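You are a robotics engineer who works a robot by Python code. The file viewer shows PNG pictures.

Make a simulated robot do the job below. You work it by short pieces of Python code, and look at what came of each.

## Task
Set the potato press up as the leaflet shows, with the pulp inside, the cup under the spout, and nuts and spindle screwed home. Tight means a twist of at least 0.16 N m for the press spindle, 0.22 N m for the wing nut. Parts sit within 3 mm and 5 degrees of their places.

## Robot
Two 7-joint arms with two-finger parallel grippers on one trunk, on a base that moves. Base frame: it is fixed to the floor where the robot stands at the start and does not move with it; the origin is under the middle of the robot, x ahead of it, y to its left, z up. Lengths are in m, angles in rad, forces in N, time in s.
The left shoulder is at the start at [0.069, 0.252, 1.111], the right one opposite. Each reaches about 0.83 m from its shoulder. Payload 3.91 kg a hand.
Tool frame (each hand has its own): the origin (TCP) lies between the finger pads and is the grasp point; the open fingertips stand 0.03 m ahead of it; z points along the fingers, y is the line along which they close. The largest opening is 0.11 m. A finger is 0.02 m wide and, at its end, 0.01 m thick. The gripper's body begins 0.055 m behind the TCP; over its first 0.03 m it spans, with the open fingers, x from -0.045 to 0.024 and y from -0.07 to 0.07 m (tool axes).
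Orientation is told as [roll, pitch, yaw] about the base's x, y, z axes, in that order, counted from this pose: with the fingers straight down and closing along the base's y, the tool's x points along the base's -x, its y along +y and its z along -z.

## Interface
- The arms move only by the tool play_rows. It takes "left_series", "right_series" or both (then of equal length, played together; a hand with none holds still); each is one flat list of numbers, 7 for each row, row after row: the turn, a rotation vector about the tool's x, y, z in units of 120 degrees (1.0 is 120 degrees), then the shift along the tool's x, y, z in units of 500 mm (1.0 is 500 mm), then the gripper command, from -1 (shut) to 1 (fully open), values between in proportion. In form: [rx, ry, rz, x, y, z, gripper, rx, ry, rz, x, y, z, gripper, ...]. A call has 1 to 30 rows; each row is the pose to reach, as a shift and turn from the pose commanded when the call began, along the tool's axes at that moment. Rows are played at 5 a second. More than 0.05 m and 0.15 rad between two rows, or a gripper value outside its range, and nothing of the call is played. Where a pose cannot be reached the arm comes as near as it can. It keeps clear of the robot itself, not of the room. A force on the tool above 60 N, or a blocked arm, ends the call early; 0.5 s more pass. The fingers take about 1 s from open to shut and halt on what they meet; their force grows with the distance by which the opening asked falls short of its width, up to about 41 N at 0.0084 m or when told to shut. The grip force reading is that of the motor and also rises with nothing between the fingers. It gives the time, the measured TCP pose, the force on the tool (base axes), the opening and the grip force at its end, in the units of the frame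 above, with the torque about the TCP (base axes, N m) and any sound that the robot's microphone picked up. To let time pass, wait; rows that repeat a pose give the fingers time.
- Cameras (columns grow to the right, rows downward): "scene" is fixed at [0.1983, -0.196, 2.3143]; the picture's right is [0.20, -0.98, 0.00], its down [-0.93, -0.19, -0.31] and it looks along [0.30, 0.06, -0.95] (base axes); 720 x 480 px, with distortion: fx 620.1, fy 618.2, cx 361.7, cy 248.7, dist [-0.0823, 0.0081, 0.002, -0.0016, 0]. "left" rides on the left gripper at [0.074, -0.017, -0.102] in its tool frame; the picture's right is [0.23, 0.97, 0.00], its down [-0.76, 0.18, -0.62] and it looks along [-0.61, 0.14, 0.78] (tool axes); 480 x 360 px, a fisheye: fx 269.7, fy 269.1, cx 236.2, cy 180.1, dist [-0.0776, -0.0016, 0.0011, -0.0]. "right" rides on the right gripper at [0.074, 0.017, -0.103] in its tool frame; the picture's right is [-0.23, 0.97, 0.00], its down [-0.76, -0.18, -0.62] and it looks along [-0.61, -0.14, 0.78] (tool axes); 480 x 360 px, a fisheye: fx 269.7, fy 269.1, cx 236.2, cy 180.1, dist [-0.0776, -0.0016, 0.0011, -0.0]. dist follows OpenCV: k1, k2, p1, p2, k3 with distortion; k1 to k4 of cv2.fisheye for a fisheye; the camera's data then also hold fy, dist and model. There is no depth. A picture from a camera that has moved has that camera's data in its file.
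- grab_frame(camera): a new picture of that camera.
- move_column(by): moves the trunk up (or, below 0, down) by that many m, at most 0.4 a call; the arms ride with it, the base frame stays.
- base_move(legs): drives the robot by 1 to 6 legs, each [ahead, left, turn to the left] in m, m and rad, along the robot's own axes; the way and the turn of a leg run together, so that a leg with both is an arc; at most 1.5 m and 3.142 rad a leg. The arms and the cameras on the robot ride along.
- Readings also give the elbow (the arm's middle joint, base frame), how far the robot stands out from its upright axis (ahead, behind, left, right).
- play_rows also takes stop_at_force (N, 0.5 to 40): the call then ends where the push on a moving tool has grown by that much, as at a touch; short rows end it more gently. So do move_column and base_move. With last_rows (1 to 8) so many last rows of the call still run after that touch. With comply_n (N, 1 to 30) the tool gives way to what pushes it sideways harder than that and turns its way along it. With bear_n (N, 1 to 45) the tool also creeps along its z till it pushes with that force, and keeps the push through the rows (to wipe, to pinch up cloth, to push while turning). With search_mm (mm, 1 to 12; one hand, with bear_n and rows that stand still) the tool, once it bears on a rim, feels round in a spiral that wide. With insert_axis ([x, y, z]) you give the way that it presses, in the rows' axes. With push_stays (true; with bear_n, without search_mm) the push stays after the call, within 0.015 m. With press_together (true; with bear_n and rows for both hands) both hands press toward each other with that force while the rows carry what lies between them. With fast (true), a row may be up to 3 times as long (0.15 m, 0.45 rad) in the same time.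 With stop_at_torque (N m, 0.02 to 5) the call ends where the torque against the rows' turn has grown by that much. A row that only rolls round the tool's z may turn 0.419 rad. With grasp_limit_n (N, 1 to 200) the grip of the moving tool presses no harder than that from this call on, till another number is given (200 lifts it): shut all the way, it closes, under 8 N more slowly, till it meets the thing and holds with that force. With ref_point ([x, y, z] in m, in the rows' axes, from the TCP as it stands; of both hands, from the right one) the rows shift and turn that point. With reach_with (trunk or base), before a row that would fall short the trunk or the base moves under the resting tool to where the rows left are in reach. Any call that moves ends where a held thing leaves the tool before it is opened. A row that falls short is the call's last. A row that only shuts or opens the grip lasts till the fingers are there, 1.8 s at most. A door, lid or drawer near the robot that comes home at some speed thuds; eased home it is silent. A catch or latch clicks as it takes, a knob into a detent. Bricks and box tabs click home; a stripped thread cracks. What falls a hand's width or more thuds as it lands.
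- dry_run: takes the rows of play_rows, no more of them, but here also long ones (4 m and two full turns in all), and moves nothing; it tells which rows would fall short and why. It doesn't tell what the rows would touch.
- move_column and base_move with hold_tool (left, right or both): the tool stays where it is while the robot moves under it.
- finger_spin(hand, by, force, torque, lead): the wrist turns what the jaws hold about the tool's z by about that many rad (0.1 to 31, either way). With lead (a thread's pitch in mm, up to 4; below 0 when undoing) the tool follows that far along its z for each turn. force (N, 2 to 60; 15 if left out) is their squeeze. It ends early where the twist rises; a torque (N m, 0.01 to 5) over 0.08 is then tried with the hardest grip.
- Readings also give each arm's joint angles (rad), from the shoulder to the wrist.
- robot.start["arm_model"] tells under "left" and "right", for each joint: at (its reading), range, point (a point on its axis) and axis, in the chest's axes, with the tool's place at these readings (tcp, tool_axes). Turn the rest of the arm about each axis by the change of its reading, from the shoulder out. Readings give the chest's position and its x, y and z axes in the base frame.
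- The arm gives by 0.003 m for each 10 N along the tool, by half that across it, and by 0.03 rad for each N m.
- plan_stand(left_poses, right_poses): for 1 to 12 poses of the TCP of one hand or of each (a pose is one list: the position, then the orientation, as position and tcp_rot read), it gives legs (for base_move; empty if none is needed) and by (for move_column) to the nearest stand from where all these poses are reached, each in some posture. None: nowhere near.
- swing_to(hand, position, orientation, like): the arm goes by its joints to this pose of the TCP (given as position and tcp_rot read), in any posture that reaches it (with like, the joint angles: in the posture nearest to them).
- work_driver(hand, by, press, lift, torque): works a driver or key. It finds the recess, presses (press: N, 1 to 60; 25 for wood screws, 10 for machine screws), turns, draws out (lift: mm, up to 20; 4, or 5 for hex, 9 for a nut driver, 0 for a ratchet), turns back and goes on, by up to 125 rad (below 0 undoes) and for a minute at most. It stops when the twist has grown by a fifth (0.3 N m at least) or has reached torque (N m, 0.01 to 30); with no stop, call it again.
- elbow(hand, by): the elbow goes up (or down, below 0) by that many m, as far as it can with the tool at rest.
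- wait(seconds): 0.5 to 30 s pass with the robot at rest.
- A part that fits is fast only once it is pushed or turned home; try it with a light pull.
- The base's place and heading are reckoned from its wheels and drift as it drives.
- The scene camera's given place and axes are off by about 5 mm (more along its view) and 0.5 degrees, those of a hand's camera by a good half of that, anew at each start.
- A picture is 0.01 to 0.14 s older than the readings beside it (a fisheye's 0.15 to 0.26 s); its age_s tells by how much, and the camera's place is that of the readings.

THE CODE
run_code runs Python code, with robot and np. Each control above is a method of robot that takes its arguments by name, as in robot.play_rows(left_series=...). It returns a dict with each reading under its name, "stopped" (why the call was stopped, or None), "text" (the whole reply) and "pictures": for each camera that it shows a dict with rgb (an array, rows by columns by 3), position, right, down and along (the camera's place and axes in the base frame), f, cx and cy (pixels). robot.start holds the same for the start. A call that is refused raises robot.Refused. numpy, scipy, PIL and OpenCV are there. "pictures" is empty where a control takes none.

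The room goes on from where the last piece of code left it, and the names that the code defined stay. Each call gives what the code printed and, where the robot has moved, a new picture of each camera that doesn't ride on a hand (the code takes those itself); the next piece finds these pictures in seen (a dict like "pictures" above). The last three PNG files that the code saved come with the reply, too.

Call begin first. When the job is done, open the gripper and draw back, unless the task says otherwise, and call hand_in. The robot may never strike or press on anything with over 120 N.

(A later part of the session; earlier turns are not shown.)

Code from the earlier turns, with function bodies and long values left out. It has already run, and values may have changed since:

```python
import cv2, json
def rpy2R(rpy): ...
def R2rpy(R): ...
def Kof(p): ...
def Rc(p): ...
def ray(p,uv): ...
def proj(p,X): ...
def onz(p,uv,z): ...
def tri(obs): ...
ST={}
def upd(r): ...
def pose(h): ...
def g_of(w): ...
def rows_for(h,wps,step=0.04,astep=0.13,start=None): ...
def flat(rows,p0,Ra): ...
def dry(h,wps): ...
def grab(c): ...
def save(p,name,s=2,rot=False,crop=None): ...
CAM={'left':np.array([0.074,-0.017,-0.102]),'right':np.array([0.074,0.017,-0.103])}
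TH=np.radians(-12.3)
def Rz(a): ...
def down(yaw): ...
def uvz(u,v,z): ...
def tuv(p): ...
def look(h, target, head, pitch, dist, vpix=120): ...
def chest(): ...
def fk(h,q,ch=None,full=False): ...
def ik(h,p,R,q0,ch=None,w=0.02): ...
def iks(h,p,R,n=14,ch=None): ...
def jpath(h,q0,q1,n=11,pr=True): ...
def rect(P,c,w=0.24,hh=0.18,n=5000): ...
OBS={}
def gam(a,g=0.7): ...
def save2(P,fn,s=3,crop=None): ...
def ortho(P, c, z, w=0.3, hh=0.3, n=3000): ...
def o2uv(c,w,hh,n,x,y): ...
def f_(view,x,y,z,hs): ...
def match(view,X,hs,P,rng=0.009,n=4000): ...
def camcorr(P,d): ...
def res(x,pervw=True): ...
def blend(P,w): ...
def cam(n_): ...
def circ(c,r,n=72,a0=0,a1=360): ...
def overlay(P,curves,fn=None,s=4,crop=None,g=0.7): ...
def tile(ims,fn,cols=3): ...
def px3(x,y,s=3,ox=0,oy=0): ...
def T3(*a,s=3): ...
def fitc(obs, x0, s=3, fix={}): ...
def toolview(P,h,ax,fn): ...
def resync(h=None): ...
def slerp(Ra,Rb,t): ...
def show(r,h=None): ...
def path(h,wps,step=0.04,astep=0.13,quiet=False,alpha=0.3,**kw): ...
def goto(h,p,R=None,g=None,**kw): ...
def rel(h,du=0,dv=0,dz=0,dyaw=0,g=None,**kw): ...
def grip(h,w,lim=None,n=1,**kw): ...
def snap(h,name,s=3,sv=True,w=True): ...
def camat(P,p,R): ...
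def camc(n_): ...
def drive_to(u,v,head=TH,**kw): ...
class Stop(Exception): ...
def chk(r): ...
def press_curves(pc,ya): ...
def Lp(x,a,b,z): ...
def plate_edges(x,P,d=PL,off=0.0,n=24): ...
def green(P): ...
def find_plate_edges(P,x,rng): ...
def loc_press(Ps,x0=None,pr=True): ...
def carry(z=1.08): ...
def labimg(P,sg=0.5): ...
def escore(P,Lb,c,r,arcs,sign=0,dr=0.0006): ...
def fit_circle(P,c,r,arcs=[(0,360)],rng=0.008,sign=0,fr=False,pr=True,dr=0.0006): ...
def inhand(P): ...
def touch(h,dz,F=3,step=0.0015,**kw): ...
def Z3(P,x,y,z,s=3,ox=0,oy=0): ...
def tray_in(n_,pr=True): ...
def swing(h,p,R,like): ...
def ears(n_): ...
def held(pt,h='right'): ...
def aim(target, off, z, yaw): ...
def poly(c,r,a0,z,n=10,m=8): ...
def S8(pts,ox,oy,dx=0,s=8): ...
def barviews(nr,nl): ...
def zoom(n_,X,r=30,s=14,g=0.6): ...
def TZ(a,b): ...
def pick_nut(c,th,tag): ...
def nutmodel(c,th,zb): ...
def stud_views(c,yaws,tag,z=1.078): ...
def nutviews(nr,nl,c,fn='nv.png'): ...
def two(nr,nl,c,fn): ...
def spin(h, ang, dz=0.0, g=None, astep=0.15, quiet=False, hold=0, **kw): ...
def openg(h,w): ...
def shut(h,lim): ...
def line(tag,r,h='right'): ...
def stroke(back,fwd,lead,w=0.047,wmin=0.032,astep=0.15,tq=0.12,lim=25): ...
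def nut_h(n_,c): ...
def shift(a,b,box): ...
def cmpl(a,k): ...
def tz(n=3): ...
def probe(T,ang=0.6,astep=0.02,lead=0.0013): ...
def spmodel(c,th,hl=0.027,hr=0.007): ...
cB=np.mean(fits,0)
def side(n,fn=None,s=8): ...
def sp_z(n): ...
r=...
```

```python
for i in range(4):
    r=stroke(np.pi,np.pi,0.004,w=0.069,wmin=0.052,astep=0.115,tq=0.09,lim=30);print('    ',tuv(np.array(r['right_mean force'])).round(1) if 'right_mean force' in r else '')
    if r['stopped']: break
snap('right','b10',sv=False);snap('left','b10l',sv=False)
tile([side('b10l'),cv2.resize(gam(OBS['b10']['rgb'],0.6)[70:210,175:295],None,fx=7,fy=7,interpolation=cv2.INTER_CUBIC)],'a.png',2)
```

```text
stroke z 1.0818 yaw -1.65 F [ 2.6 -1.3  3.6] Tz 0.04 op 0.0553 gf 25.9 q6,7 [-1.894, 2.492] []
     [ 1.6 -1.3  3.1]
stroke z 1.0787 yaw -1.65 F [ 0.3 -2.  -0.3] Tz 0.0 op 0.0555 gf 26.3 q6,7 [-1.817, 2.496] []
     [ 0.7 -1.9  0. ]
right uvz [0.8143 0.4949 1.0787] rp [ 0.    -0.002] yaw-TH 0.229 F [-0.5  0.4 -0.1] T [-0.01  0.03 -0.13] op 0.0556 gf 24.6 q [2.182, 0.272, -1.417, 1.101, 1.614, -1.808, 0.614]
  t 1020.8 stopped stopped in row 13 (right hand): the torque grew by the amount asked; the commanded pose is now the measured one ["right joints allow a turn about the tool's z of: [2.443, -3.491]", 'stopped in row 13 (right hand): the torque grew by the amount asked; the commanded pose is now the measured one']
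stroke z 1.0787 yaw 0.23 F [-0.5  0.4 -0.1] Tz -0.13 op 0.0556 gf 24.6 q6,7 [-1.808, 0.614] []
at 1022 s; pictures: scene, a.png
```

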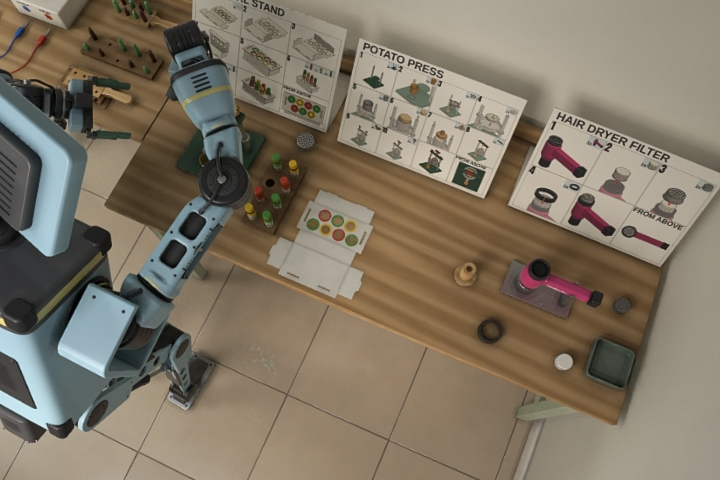

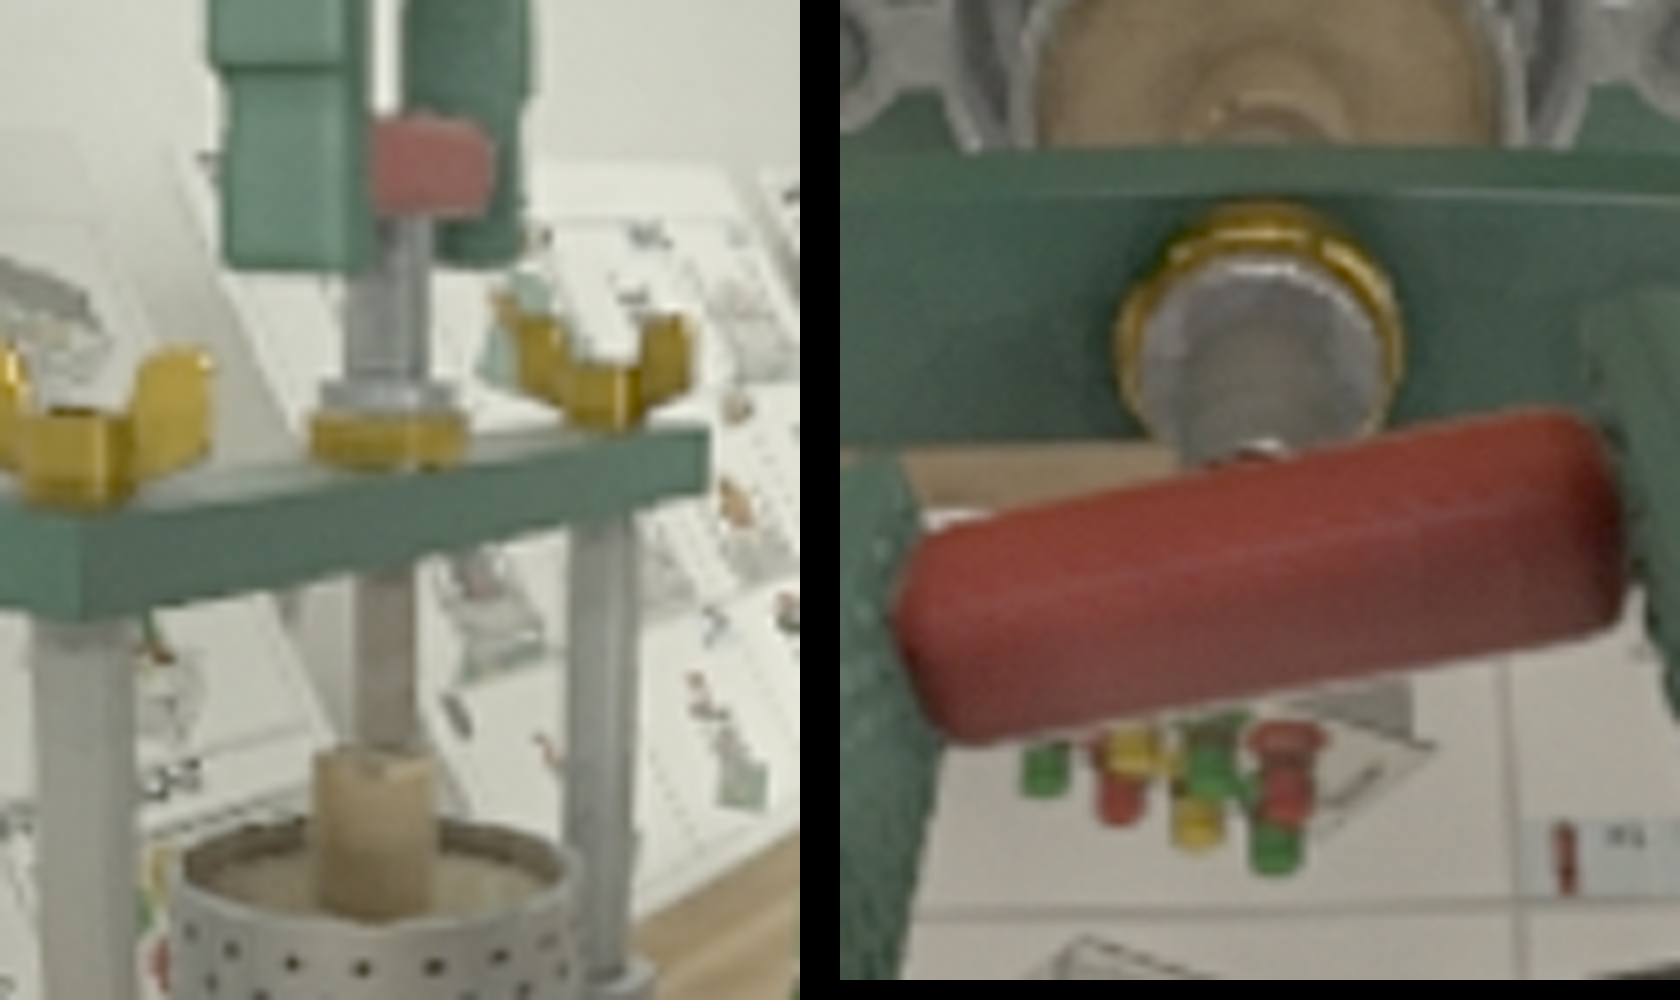

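```python
def probe2(T,w,ang=0.6,astep=0.02,lead=0.002):
    openg('right',w);shut('right',38);b=tz(2)
    r=spin('right',ang,lead*ang/6.283,astep=astep,stop_at_torque=T,quiet=True)
    print('T',T,'base %.2f'%b,'stopped' if r['stopped'] else 'ran');line('   ',r);return r
for T in (0.15,0.20,0.25):
    for k in range(2):
        if ST['right_joint angles'][6]>2.25: break
        r=probe2(T,0.066)
        if r['stopped']: break
snap('left','b11l',sv=False)
tile([side('b10l'),side('b11l')],'a.png',2)
```

```text
right uvz [0.8143 0.4949 1.0787] rp [ 0.001 -0.002] yaw-TH 0.199 F [-0.2 -0.   0.3] T [0.   0.04 0.04] op 0.0552 gf 40.8 q [2.182, 0.272, -1.415, 1.103, 1.613, -1.81, 0.644]
  t 1025.4 stopped stopped in row 3 (right hand): the torque grew by the amount asked; the commanded pose is now the measured one ["right joints allow a turn about the tool's z of: [2.269, -3.491]", 'stopped in row 3 (right hand): the torque grew by the amount asked; the commanded pose is now the measured one']
T 0.15 base 0.00 stopped
    z 1.0787 yaw 0.20 F [-0.2 -0.   0.3] Tz 0.04 op 0.0552 gf 40.8 q6,7 [-1.81, 0.644] []
right uvz [0.8143 0.4949 1.0787] rp [ 0.    -0.001] yaw-TH 0.128 F [ 0.7 -1.  -0.4] T [-0.02 -0.02  0.03] op 0.055 gf 41.0 q [2.18, 0.272, -1.412, 1.103, 1.609, -1.812, 0.717]
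  t 1030.2 stopped stopped in row 5 (right hand): the torque grew by the amount asked; the commanded pose is now the measured one ["right joints allow a turn about the tool's z of: [2.269, -3.665]", 'stopped in row 5 (right hand): the torque grew by the amount asked; the commanded pose is now the measured one']
T 0.2 base -0.01 stopped
    z 1.0787 yaw 0.13 F [ 0.7 -1.  -0.4] Tz 0.03 op 0.055 gf 41.0 q6,7 [-1.812, 0.717] []
right uvz [0.8143 0.4948 1.0786] rp [ 0.001 -0.003] yaw-TH 0.043 F [-0.5 -0.2 -0.6] T [-0.01 -0.   -0.19] op 0.0552 gf 40.9 q [2.176, 0.272, -1.407, 1.103, 1.606, -1.813, 0.801]
  t 1035.0 stopped stopped in row 6 (right hand): the torque grew by the amount asked; the commanded pose is now the measured one ["right joints allow a turn about the tool's z of: [2.094, -3.665]", 'stopped in row 6 (right hand): the torque grew by the amount asked; the commanded pose is now the measured one']
T 0.25 base 0.01 stopped
    z 1.0786 yaw 0.04 F [-0.5 -0.2 -0.6] Tz -0.19 op 0.0552 gf 40.9 q6,7 [-1.813, 0.801] []
at 1035 s; pictures: scene, a.png
```

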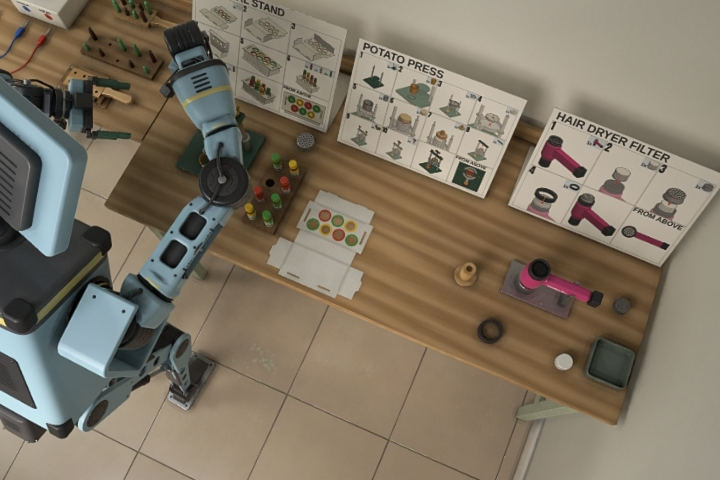

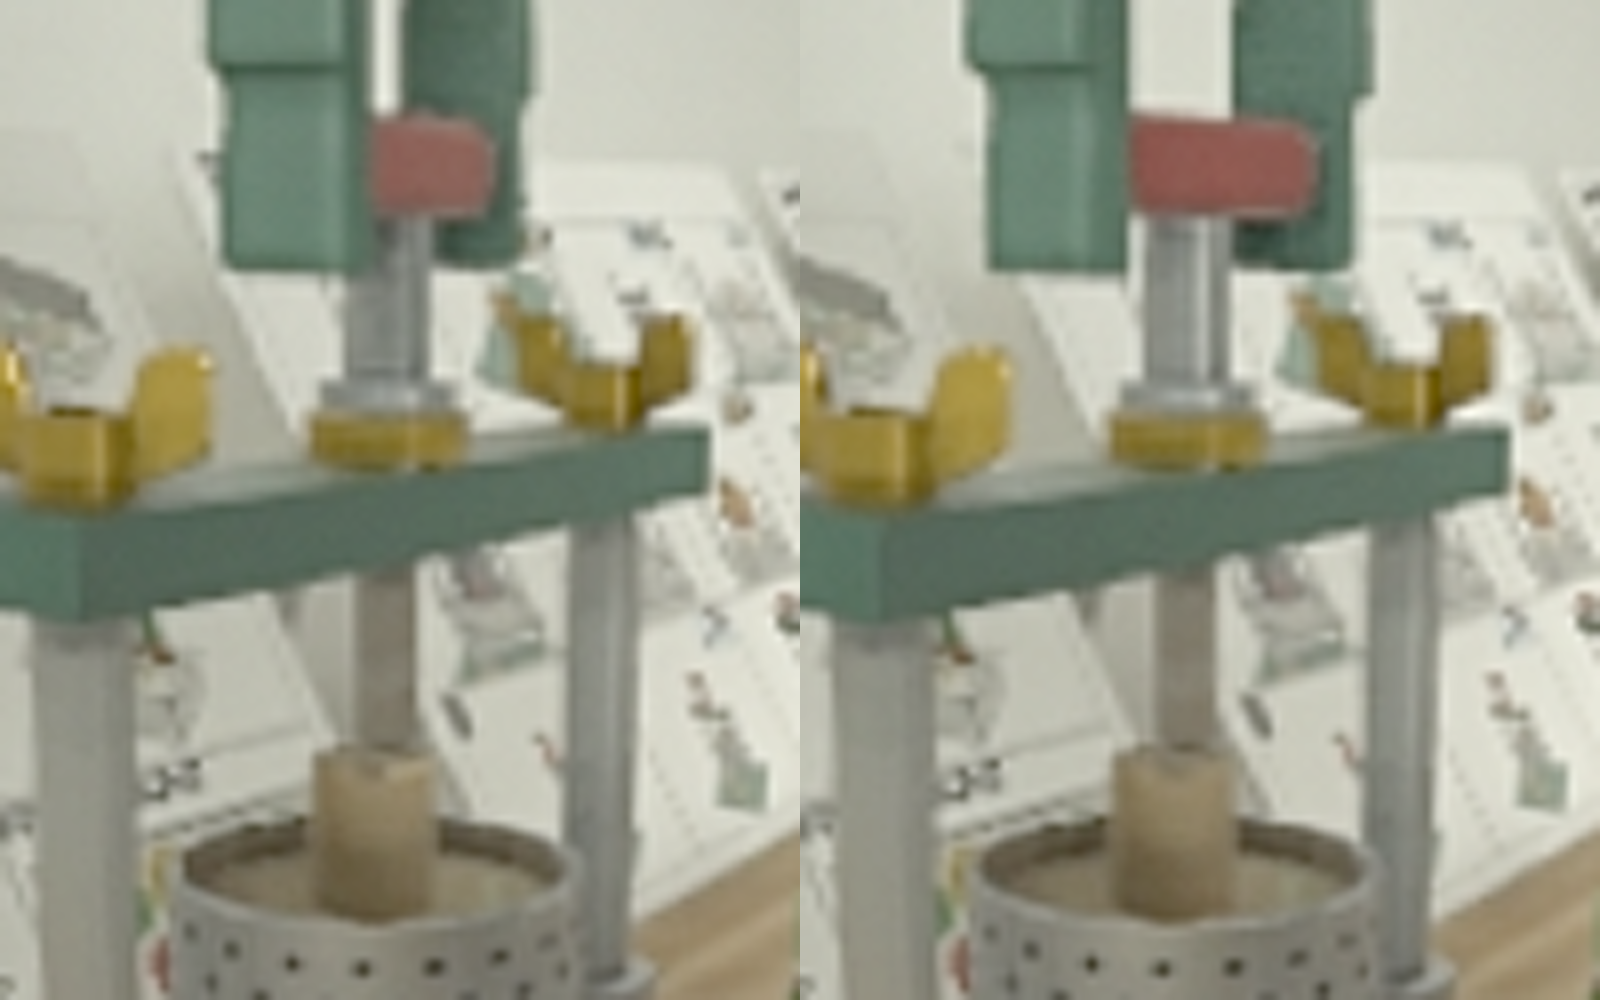

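```python
openg('right',0.066);shut('right',38);print('base',tz(2))
r=spin('right',0.02,0,astep=0.02,quiet=True);line('a',r)
r=spin('right',0.025,0,astep=0.025,quiet=True);line('b',r)
r=upd(robot.wait(seconds=0.5));line('w',r)
print([l for l in r['text'].split('\n') if 'sound' in l.lower() or 'crack' in l.lower()])
```

```text
base -0.005
a z 1.0786 yaw 0.04 F [ 0.9 -0.3 -0.2] Tz 0.26 op 0.0552 gf 40.7 q6,7 [-1.813, 0.801] []
b z 1.0786 yaw 0.01 F [ 1.7 -2.   0.2] Tz 0.31 op 0.0552 gf 40.6 q6,7 [-1.813, 0.829] []
w z 1.0786 yaw 0.01 F [ 1.  -2.6  0. ] Tz 0.25 op 0.0552 gf 40.9 q6,7 [-1.815, 0.831] []
[]
at 1039 s; pictures: scene
```

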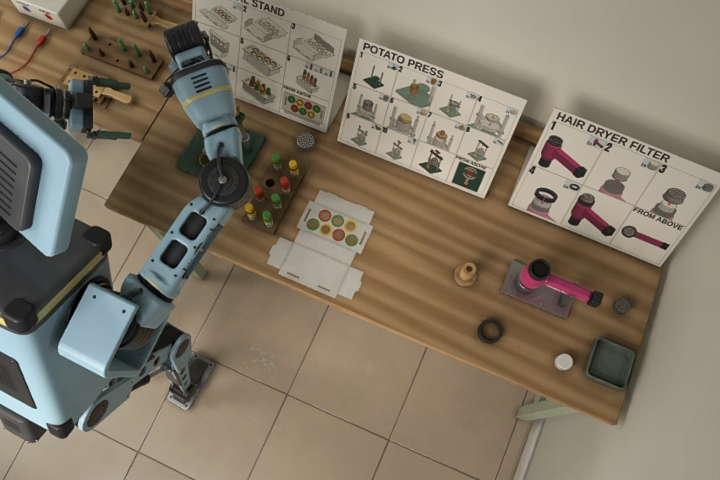

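```python
openg('right',0.08)
chk(rel('right',dz=0.075,step=0.012,quiet=True))
chk(goto('right',uvz(0.68,0.46,1.16),down(TH),step=0.02,quiet=True))
snap('right','f0',sv=False)
p,R=look('right',uvz(cB[0]-0.03,cB[1],0.93),TH+0.1,np.radians(30),0.33,110)
print(tuv(p), tuv(p+R@CAM['right']), [tuv(p+R@np.array([0,s*0.05,0.03])) for s in (1,-1)])
print([tuv(pose('left')[0]+pose('left')[1]@np.array([0,s*0.06,0.03])) for s in (1,-1)])
d=dry('right',[(p,R)])
save2(OBS['f0'],'a.png',3)
```

```text
[0.6202 0.4785 1.058 ] [0.4996 0.4671 1.095 ] [array([0.624 , 0.5278, 1.0271]), array([0.6519, 0.4327, 1.0406])]
[array([0.7564, 0.6737, 1.0677]), array([0.6533, 0.6169, 1.0442])]
every row is in reach
at 1044 s; pictures: scene, a.png
```

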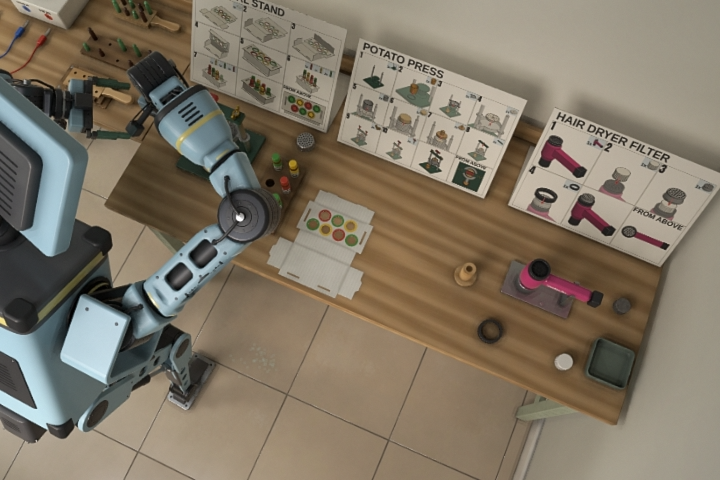

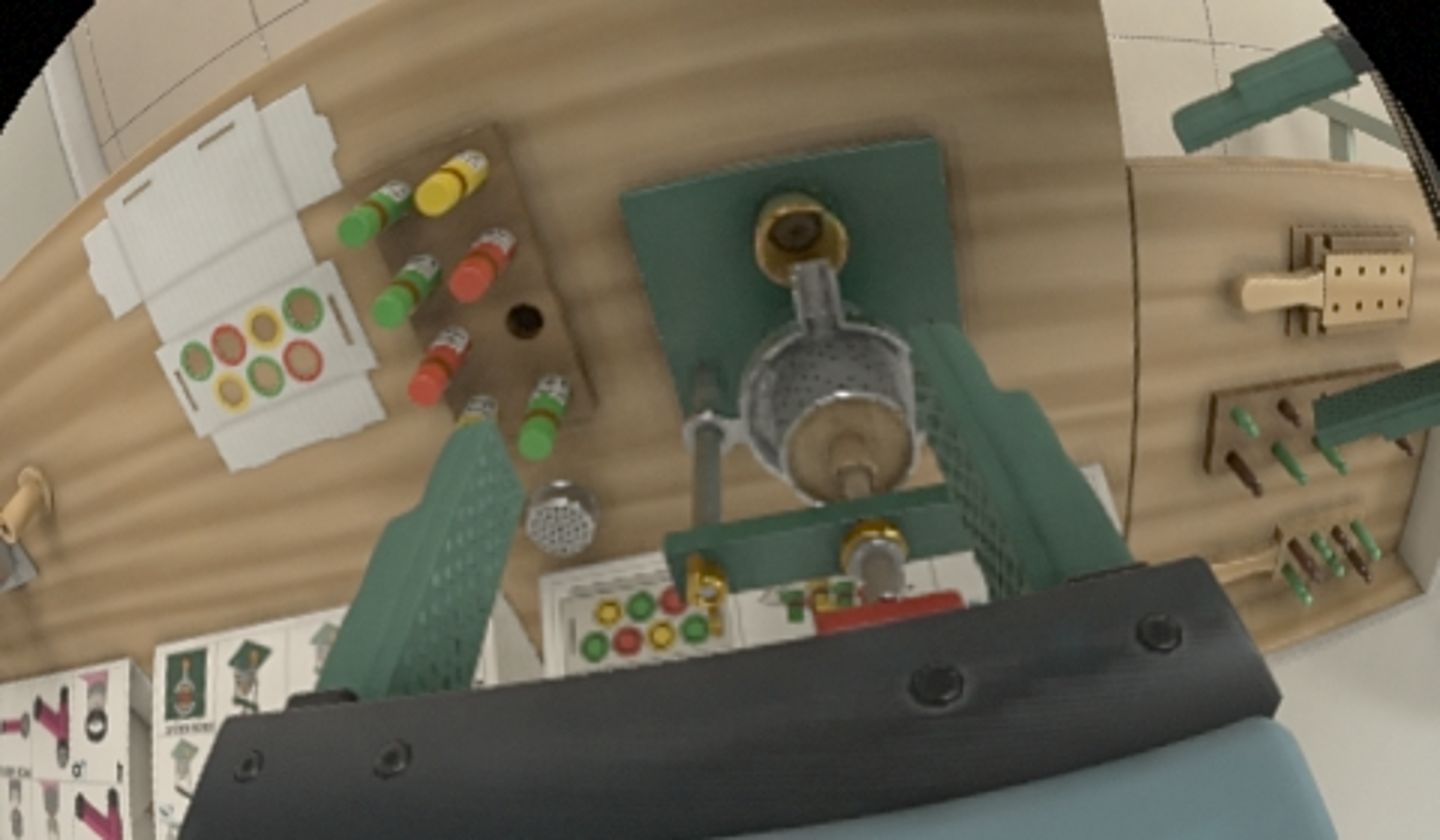

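```python
snap('left','f1',sv=False)
pl,Rl=look('left',uvz(cB[0]-0.02,cB[1],0.93),TH-1.15,np.radians(22),0.37,110)
print(tuv(pl), tuv(pl+Rl@CAM['left']), [tuv(pl+Rl@np.array([0,s*0.06,0.03])) for s in (1,-1)])
d=dry('left',[(pl,Rl)])
chk(goto('left',pl,Rl,step=0.02,quiet=True))
snap('left','f2',sv=False)
chk(goto('right',p,R,step=0.02))
snap('right','f3',sv=False)
tile([cv2.resize(gam(OBS[k]['rgb'],0.6)[10:250,140:330],None,fx=5,fy=5,interpolation=cv2.INTER_CUBIC)[::-1,::-1] for k in('f2','f3')],'a.png',2)
```

```text
[0.7044 0.6941 1.0482] [0.6538 0.8087 1.0686] [array([0.7703, 0.6899, 1.0363]), array([0.6557, 0.66  , 1.0172])]
every row is in reach
right uvz [0.621  0.4783 1.0578] rp [-0.163 -0.619] yaw-TH 0.388 F [0.4 0.1 0.3] T [ 0.01 -0.02 -0.01] op 0.0802 gf 0.2 q [2.372, 0.714, -1.623, 2.456, 1.229, -1.524, 1.428]
  t 1048.1 stopped None ["right joints allow a turn about the tool's z of: [1.745, -4.538]"]
at 1049 s; pictures: scene, a.png
```

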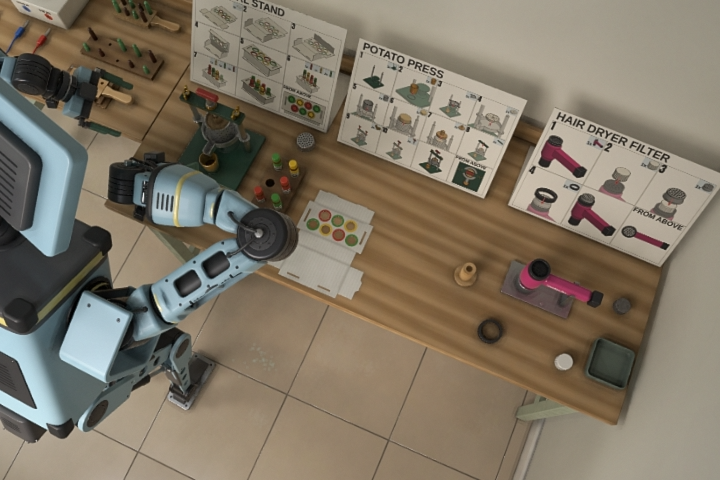

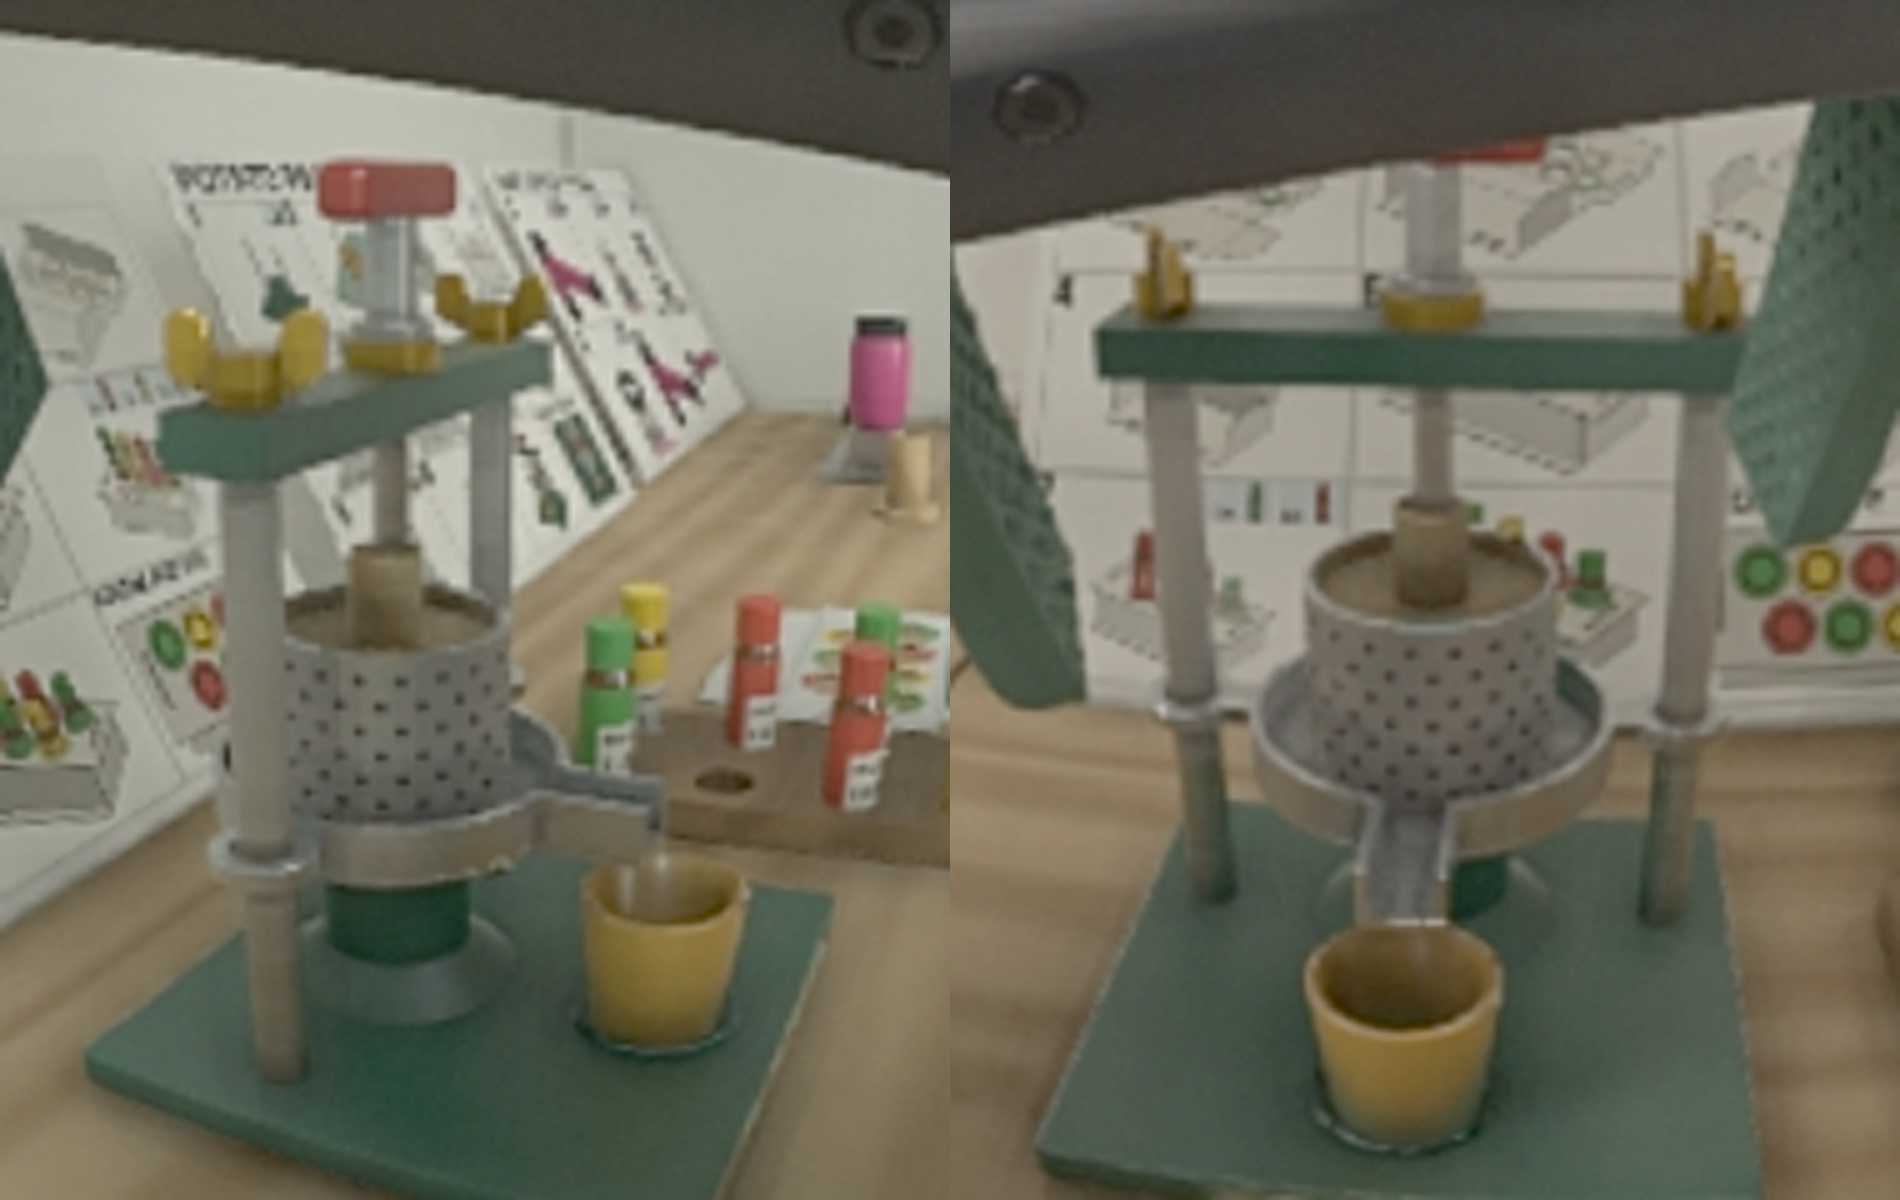

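```python
def fp(k,x,y):
    x=x-(950 if k=='f3' else 0)
    return (camc(k),px3(949-x,1199-y,5,140,10))
def TT(a,b): 
    X,e=tri([fp('f2',*a),fp('f3',*b)]);return tuv(X),np.abs(e).max()
L_=TT((246,352),(1165,279));R_=TT((490,304),(1712,284));print('nuts',L_,R_)
print('knob',TT((386,551),(1432,503)));print('rod',TT((391,480),(1434,440)));print('cup',TT((666,893),(1404,980)))
print('mid',(L_[0]+R_[0])/2)
chk(goto('right',uvz(0.58,0.36,1.14),down(TH),g=1.0,step=0.025,quiet=True))
chk(goto('left',pl+uvz(-0.07,0.08,0.10),Rl,step=0.025,quiet=True))
r=upd(robot.base_move(legs=[[-0.22,0,0]]));resync();show(r)
S0=robot.start['pictures']['scene']['rgb'];S1=grab('scene')['rgb']
tile([cv2.resize(a[60:440,130:680],None,fx=1.7,fy=1.7,interpolation=cv2.INTER_CUBIC) for a in(S0,S1)],'a.png',2)
```

```text
nuts (array([0.8155, 0.5632, 1.0287]), np.float64(0.9)) (array([0.8158, 0.4275, 1.029 ]), np.float64(0.6))
knob (array([0.8167, 0.4962, 0.9688]), np.float64(0.4))
rod (array([0.8151, 0.4954, 0.9876]), np.float64(0.3))
cup (array([0.7337, 0.4954, 0.8786]), np.float64(0.0))
mid [0.8156 0.4953 1.0289]
left uvz [0.4137 0.7729 1.1474] rp [ 0.219 -0.748] yaw-TH -1.472 F [0.2 0.2 0.2] T [ 0.01  0.03 -0.05] op 0.1099 gf 0.0 q [2.286, 1.136, -1.361, 2.204, 1.944, -1.082, -0.253]
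right uvz [0.3577 0.3585 1.1397] rp [-0.001  0.008] yaw-TH -0.000 F [ 0.3 -0.1 -0.3] T [0.02 0.04 0.01] op 0.1099 gf 0.1 q [2.513, 0.981, -1.489, 2.121, 2.066, -1.833, 1.213]
  t 1054.7 stopped None []
at 1055 s; pictures: scene, a.png
```

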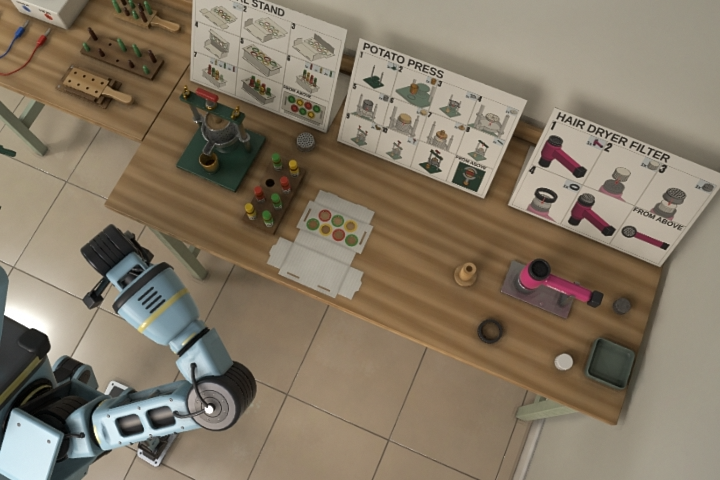

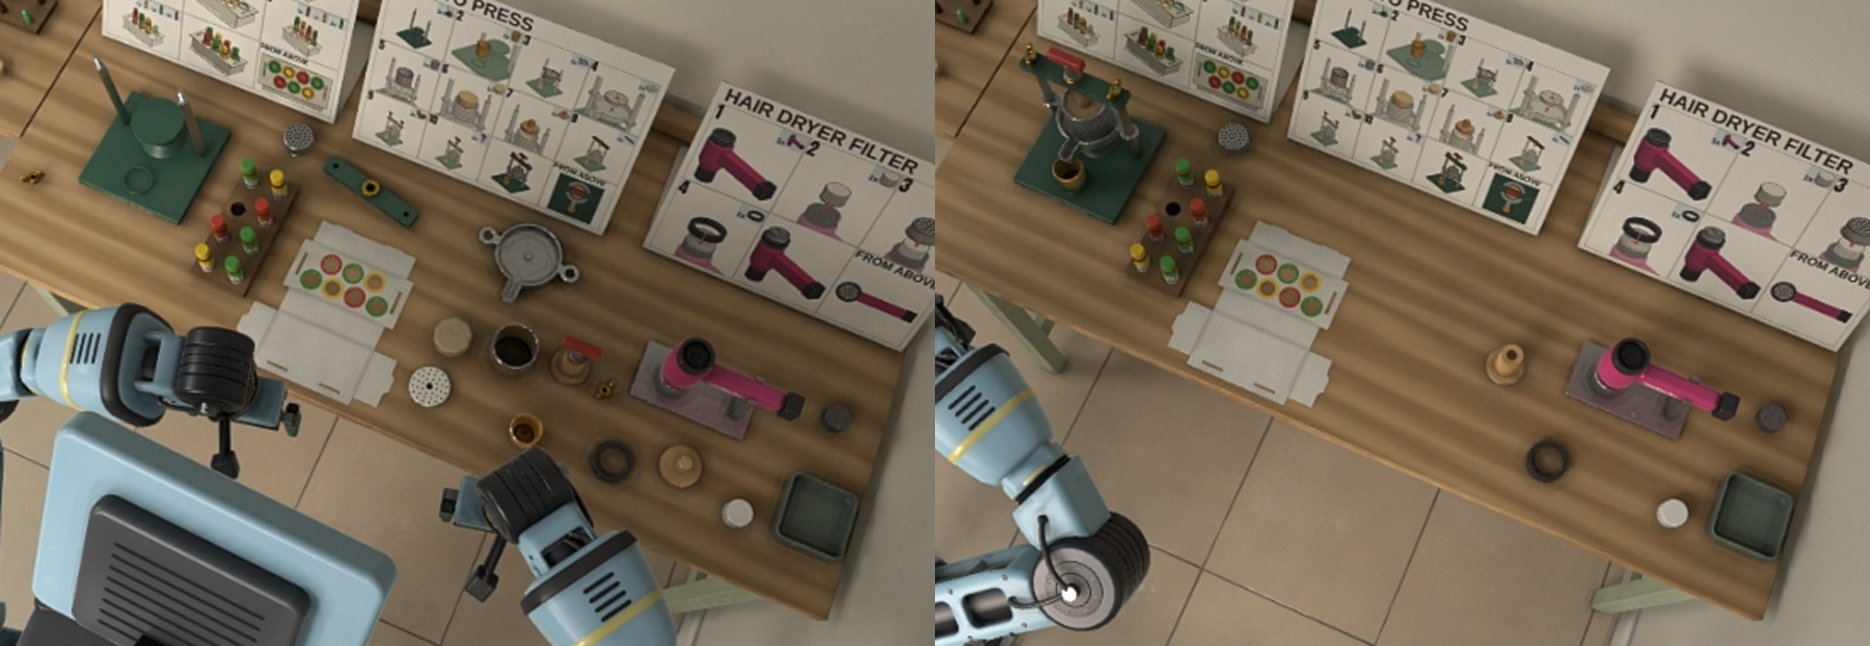

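Request:
hand_in()

```text
Handed in.
```

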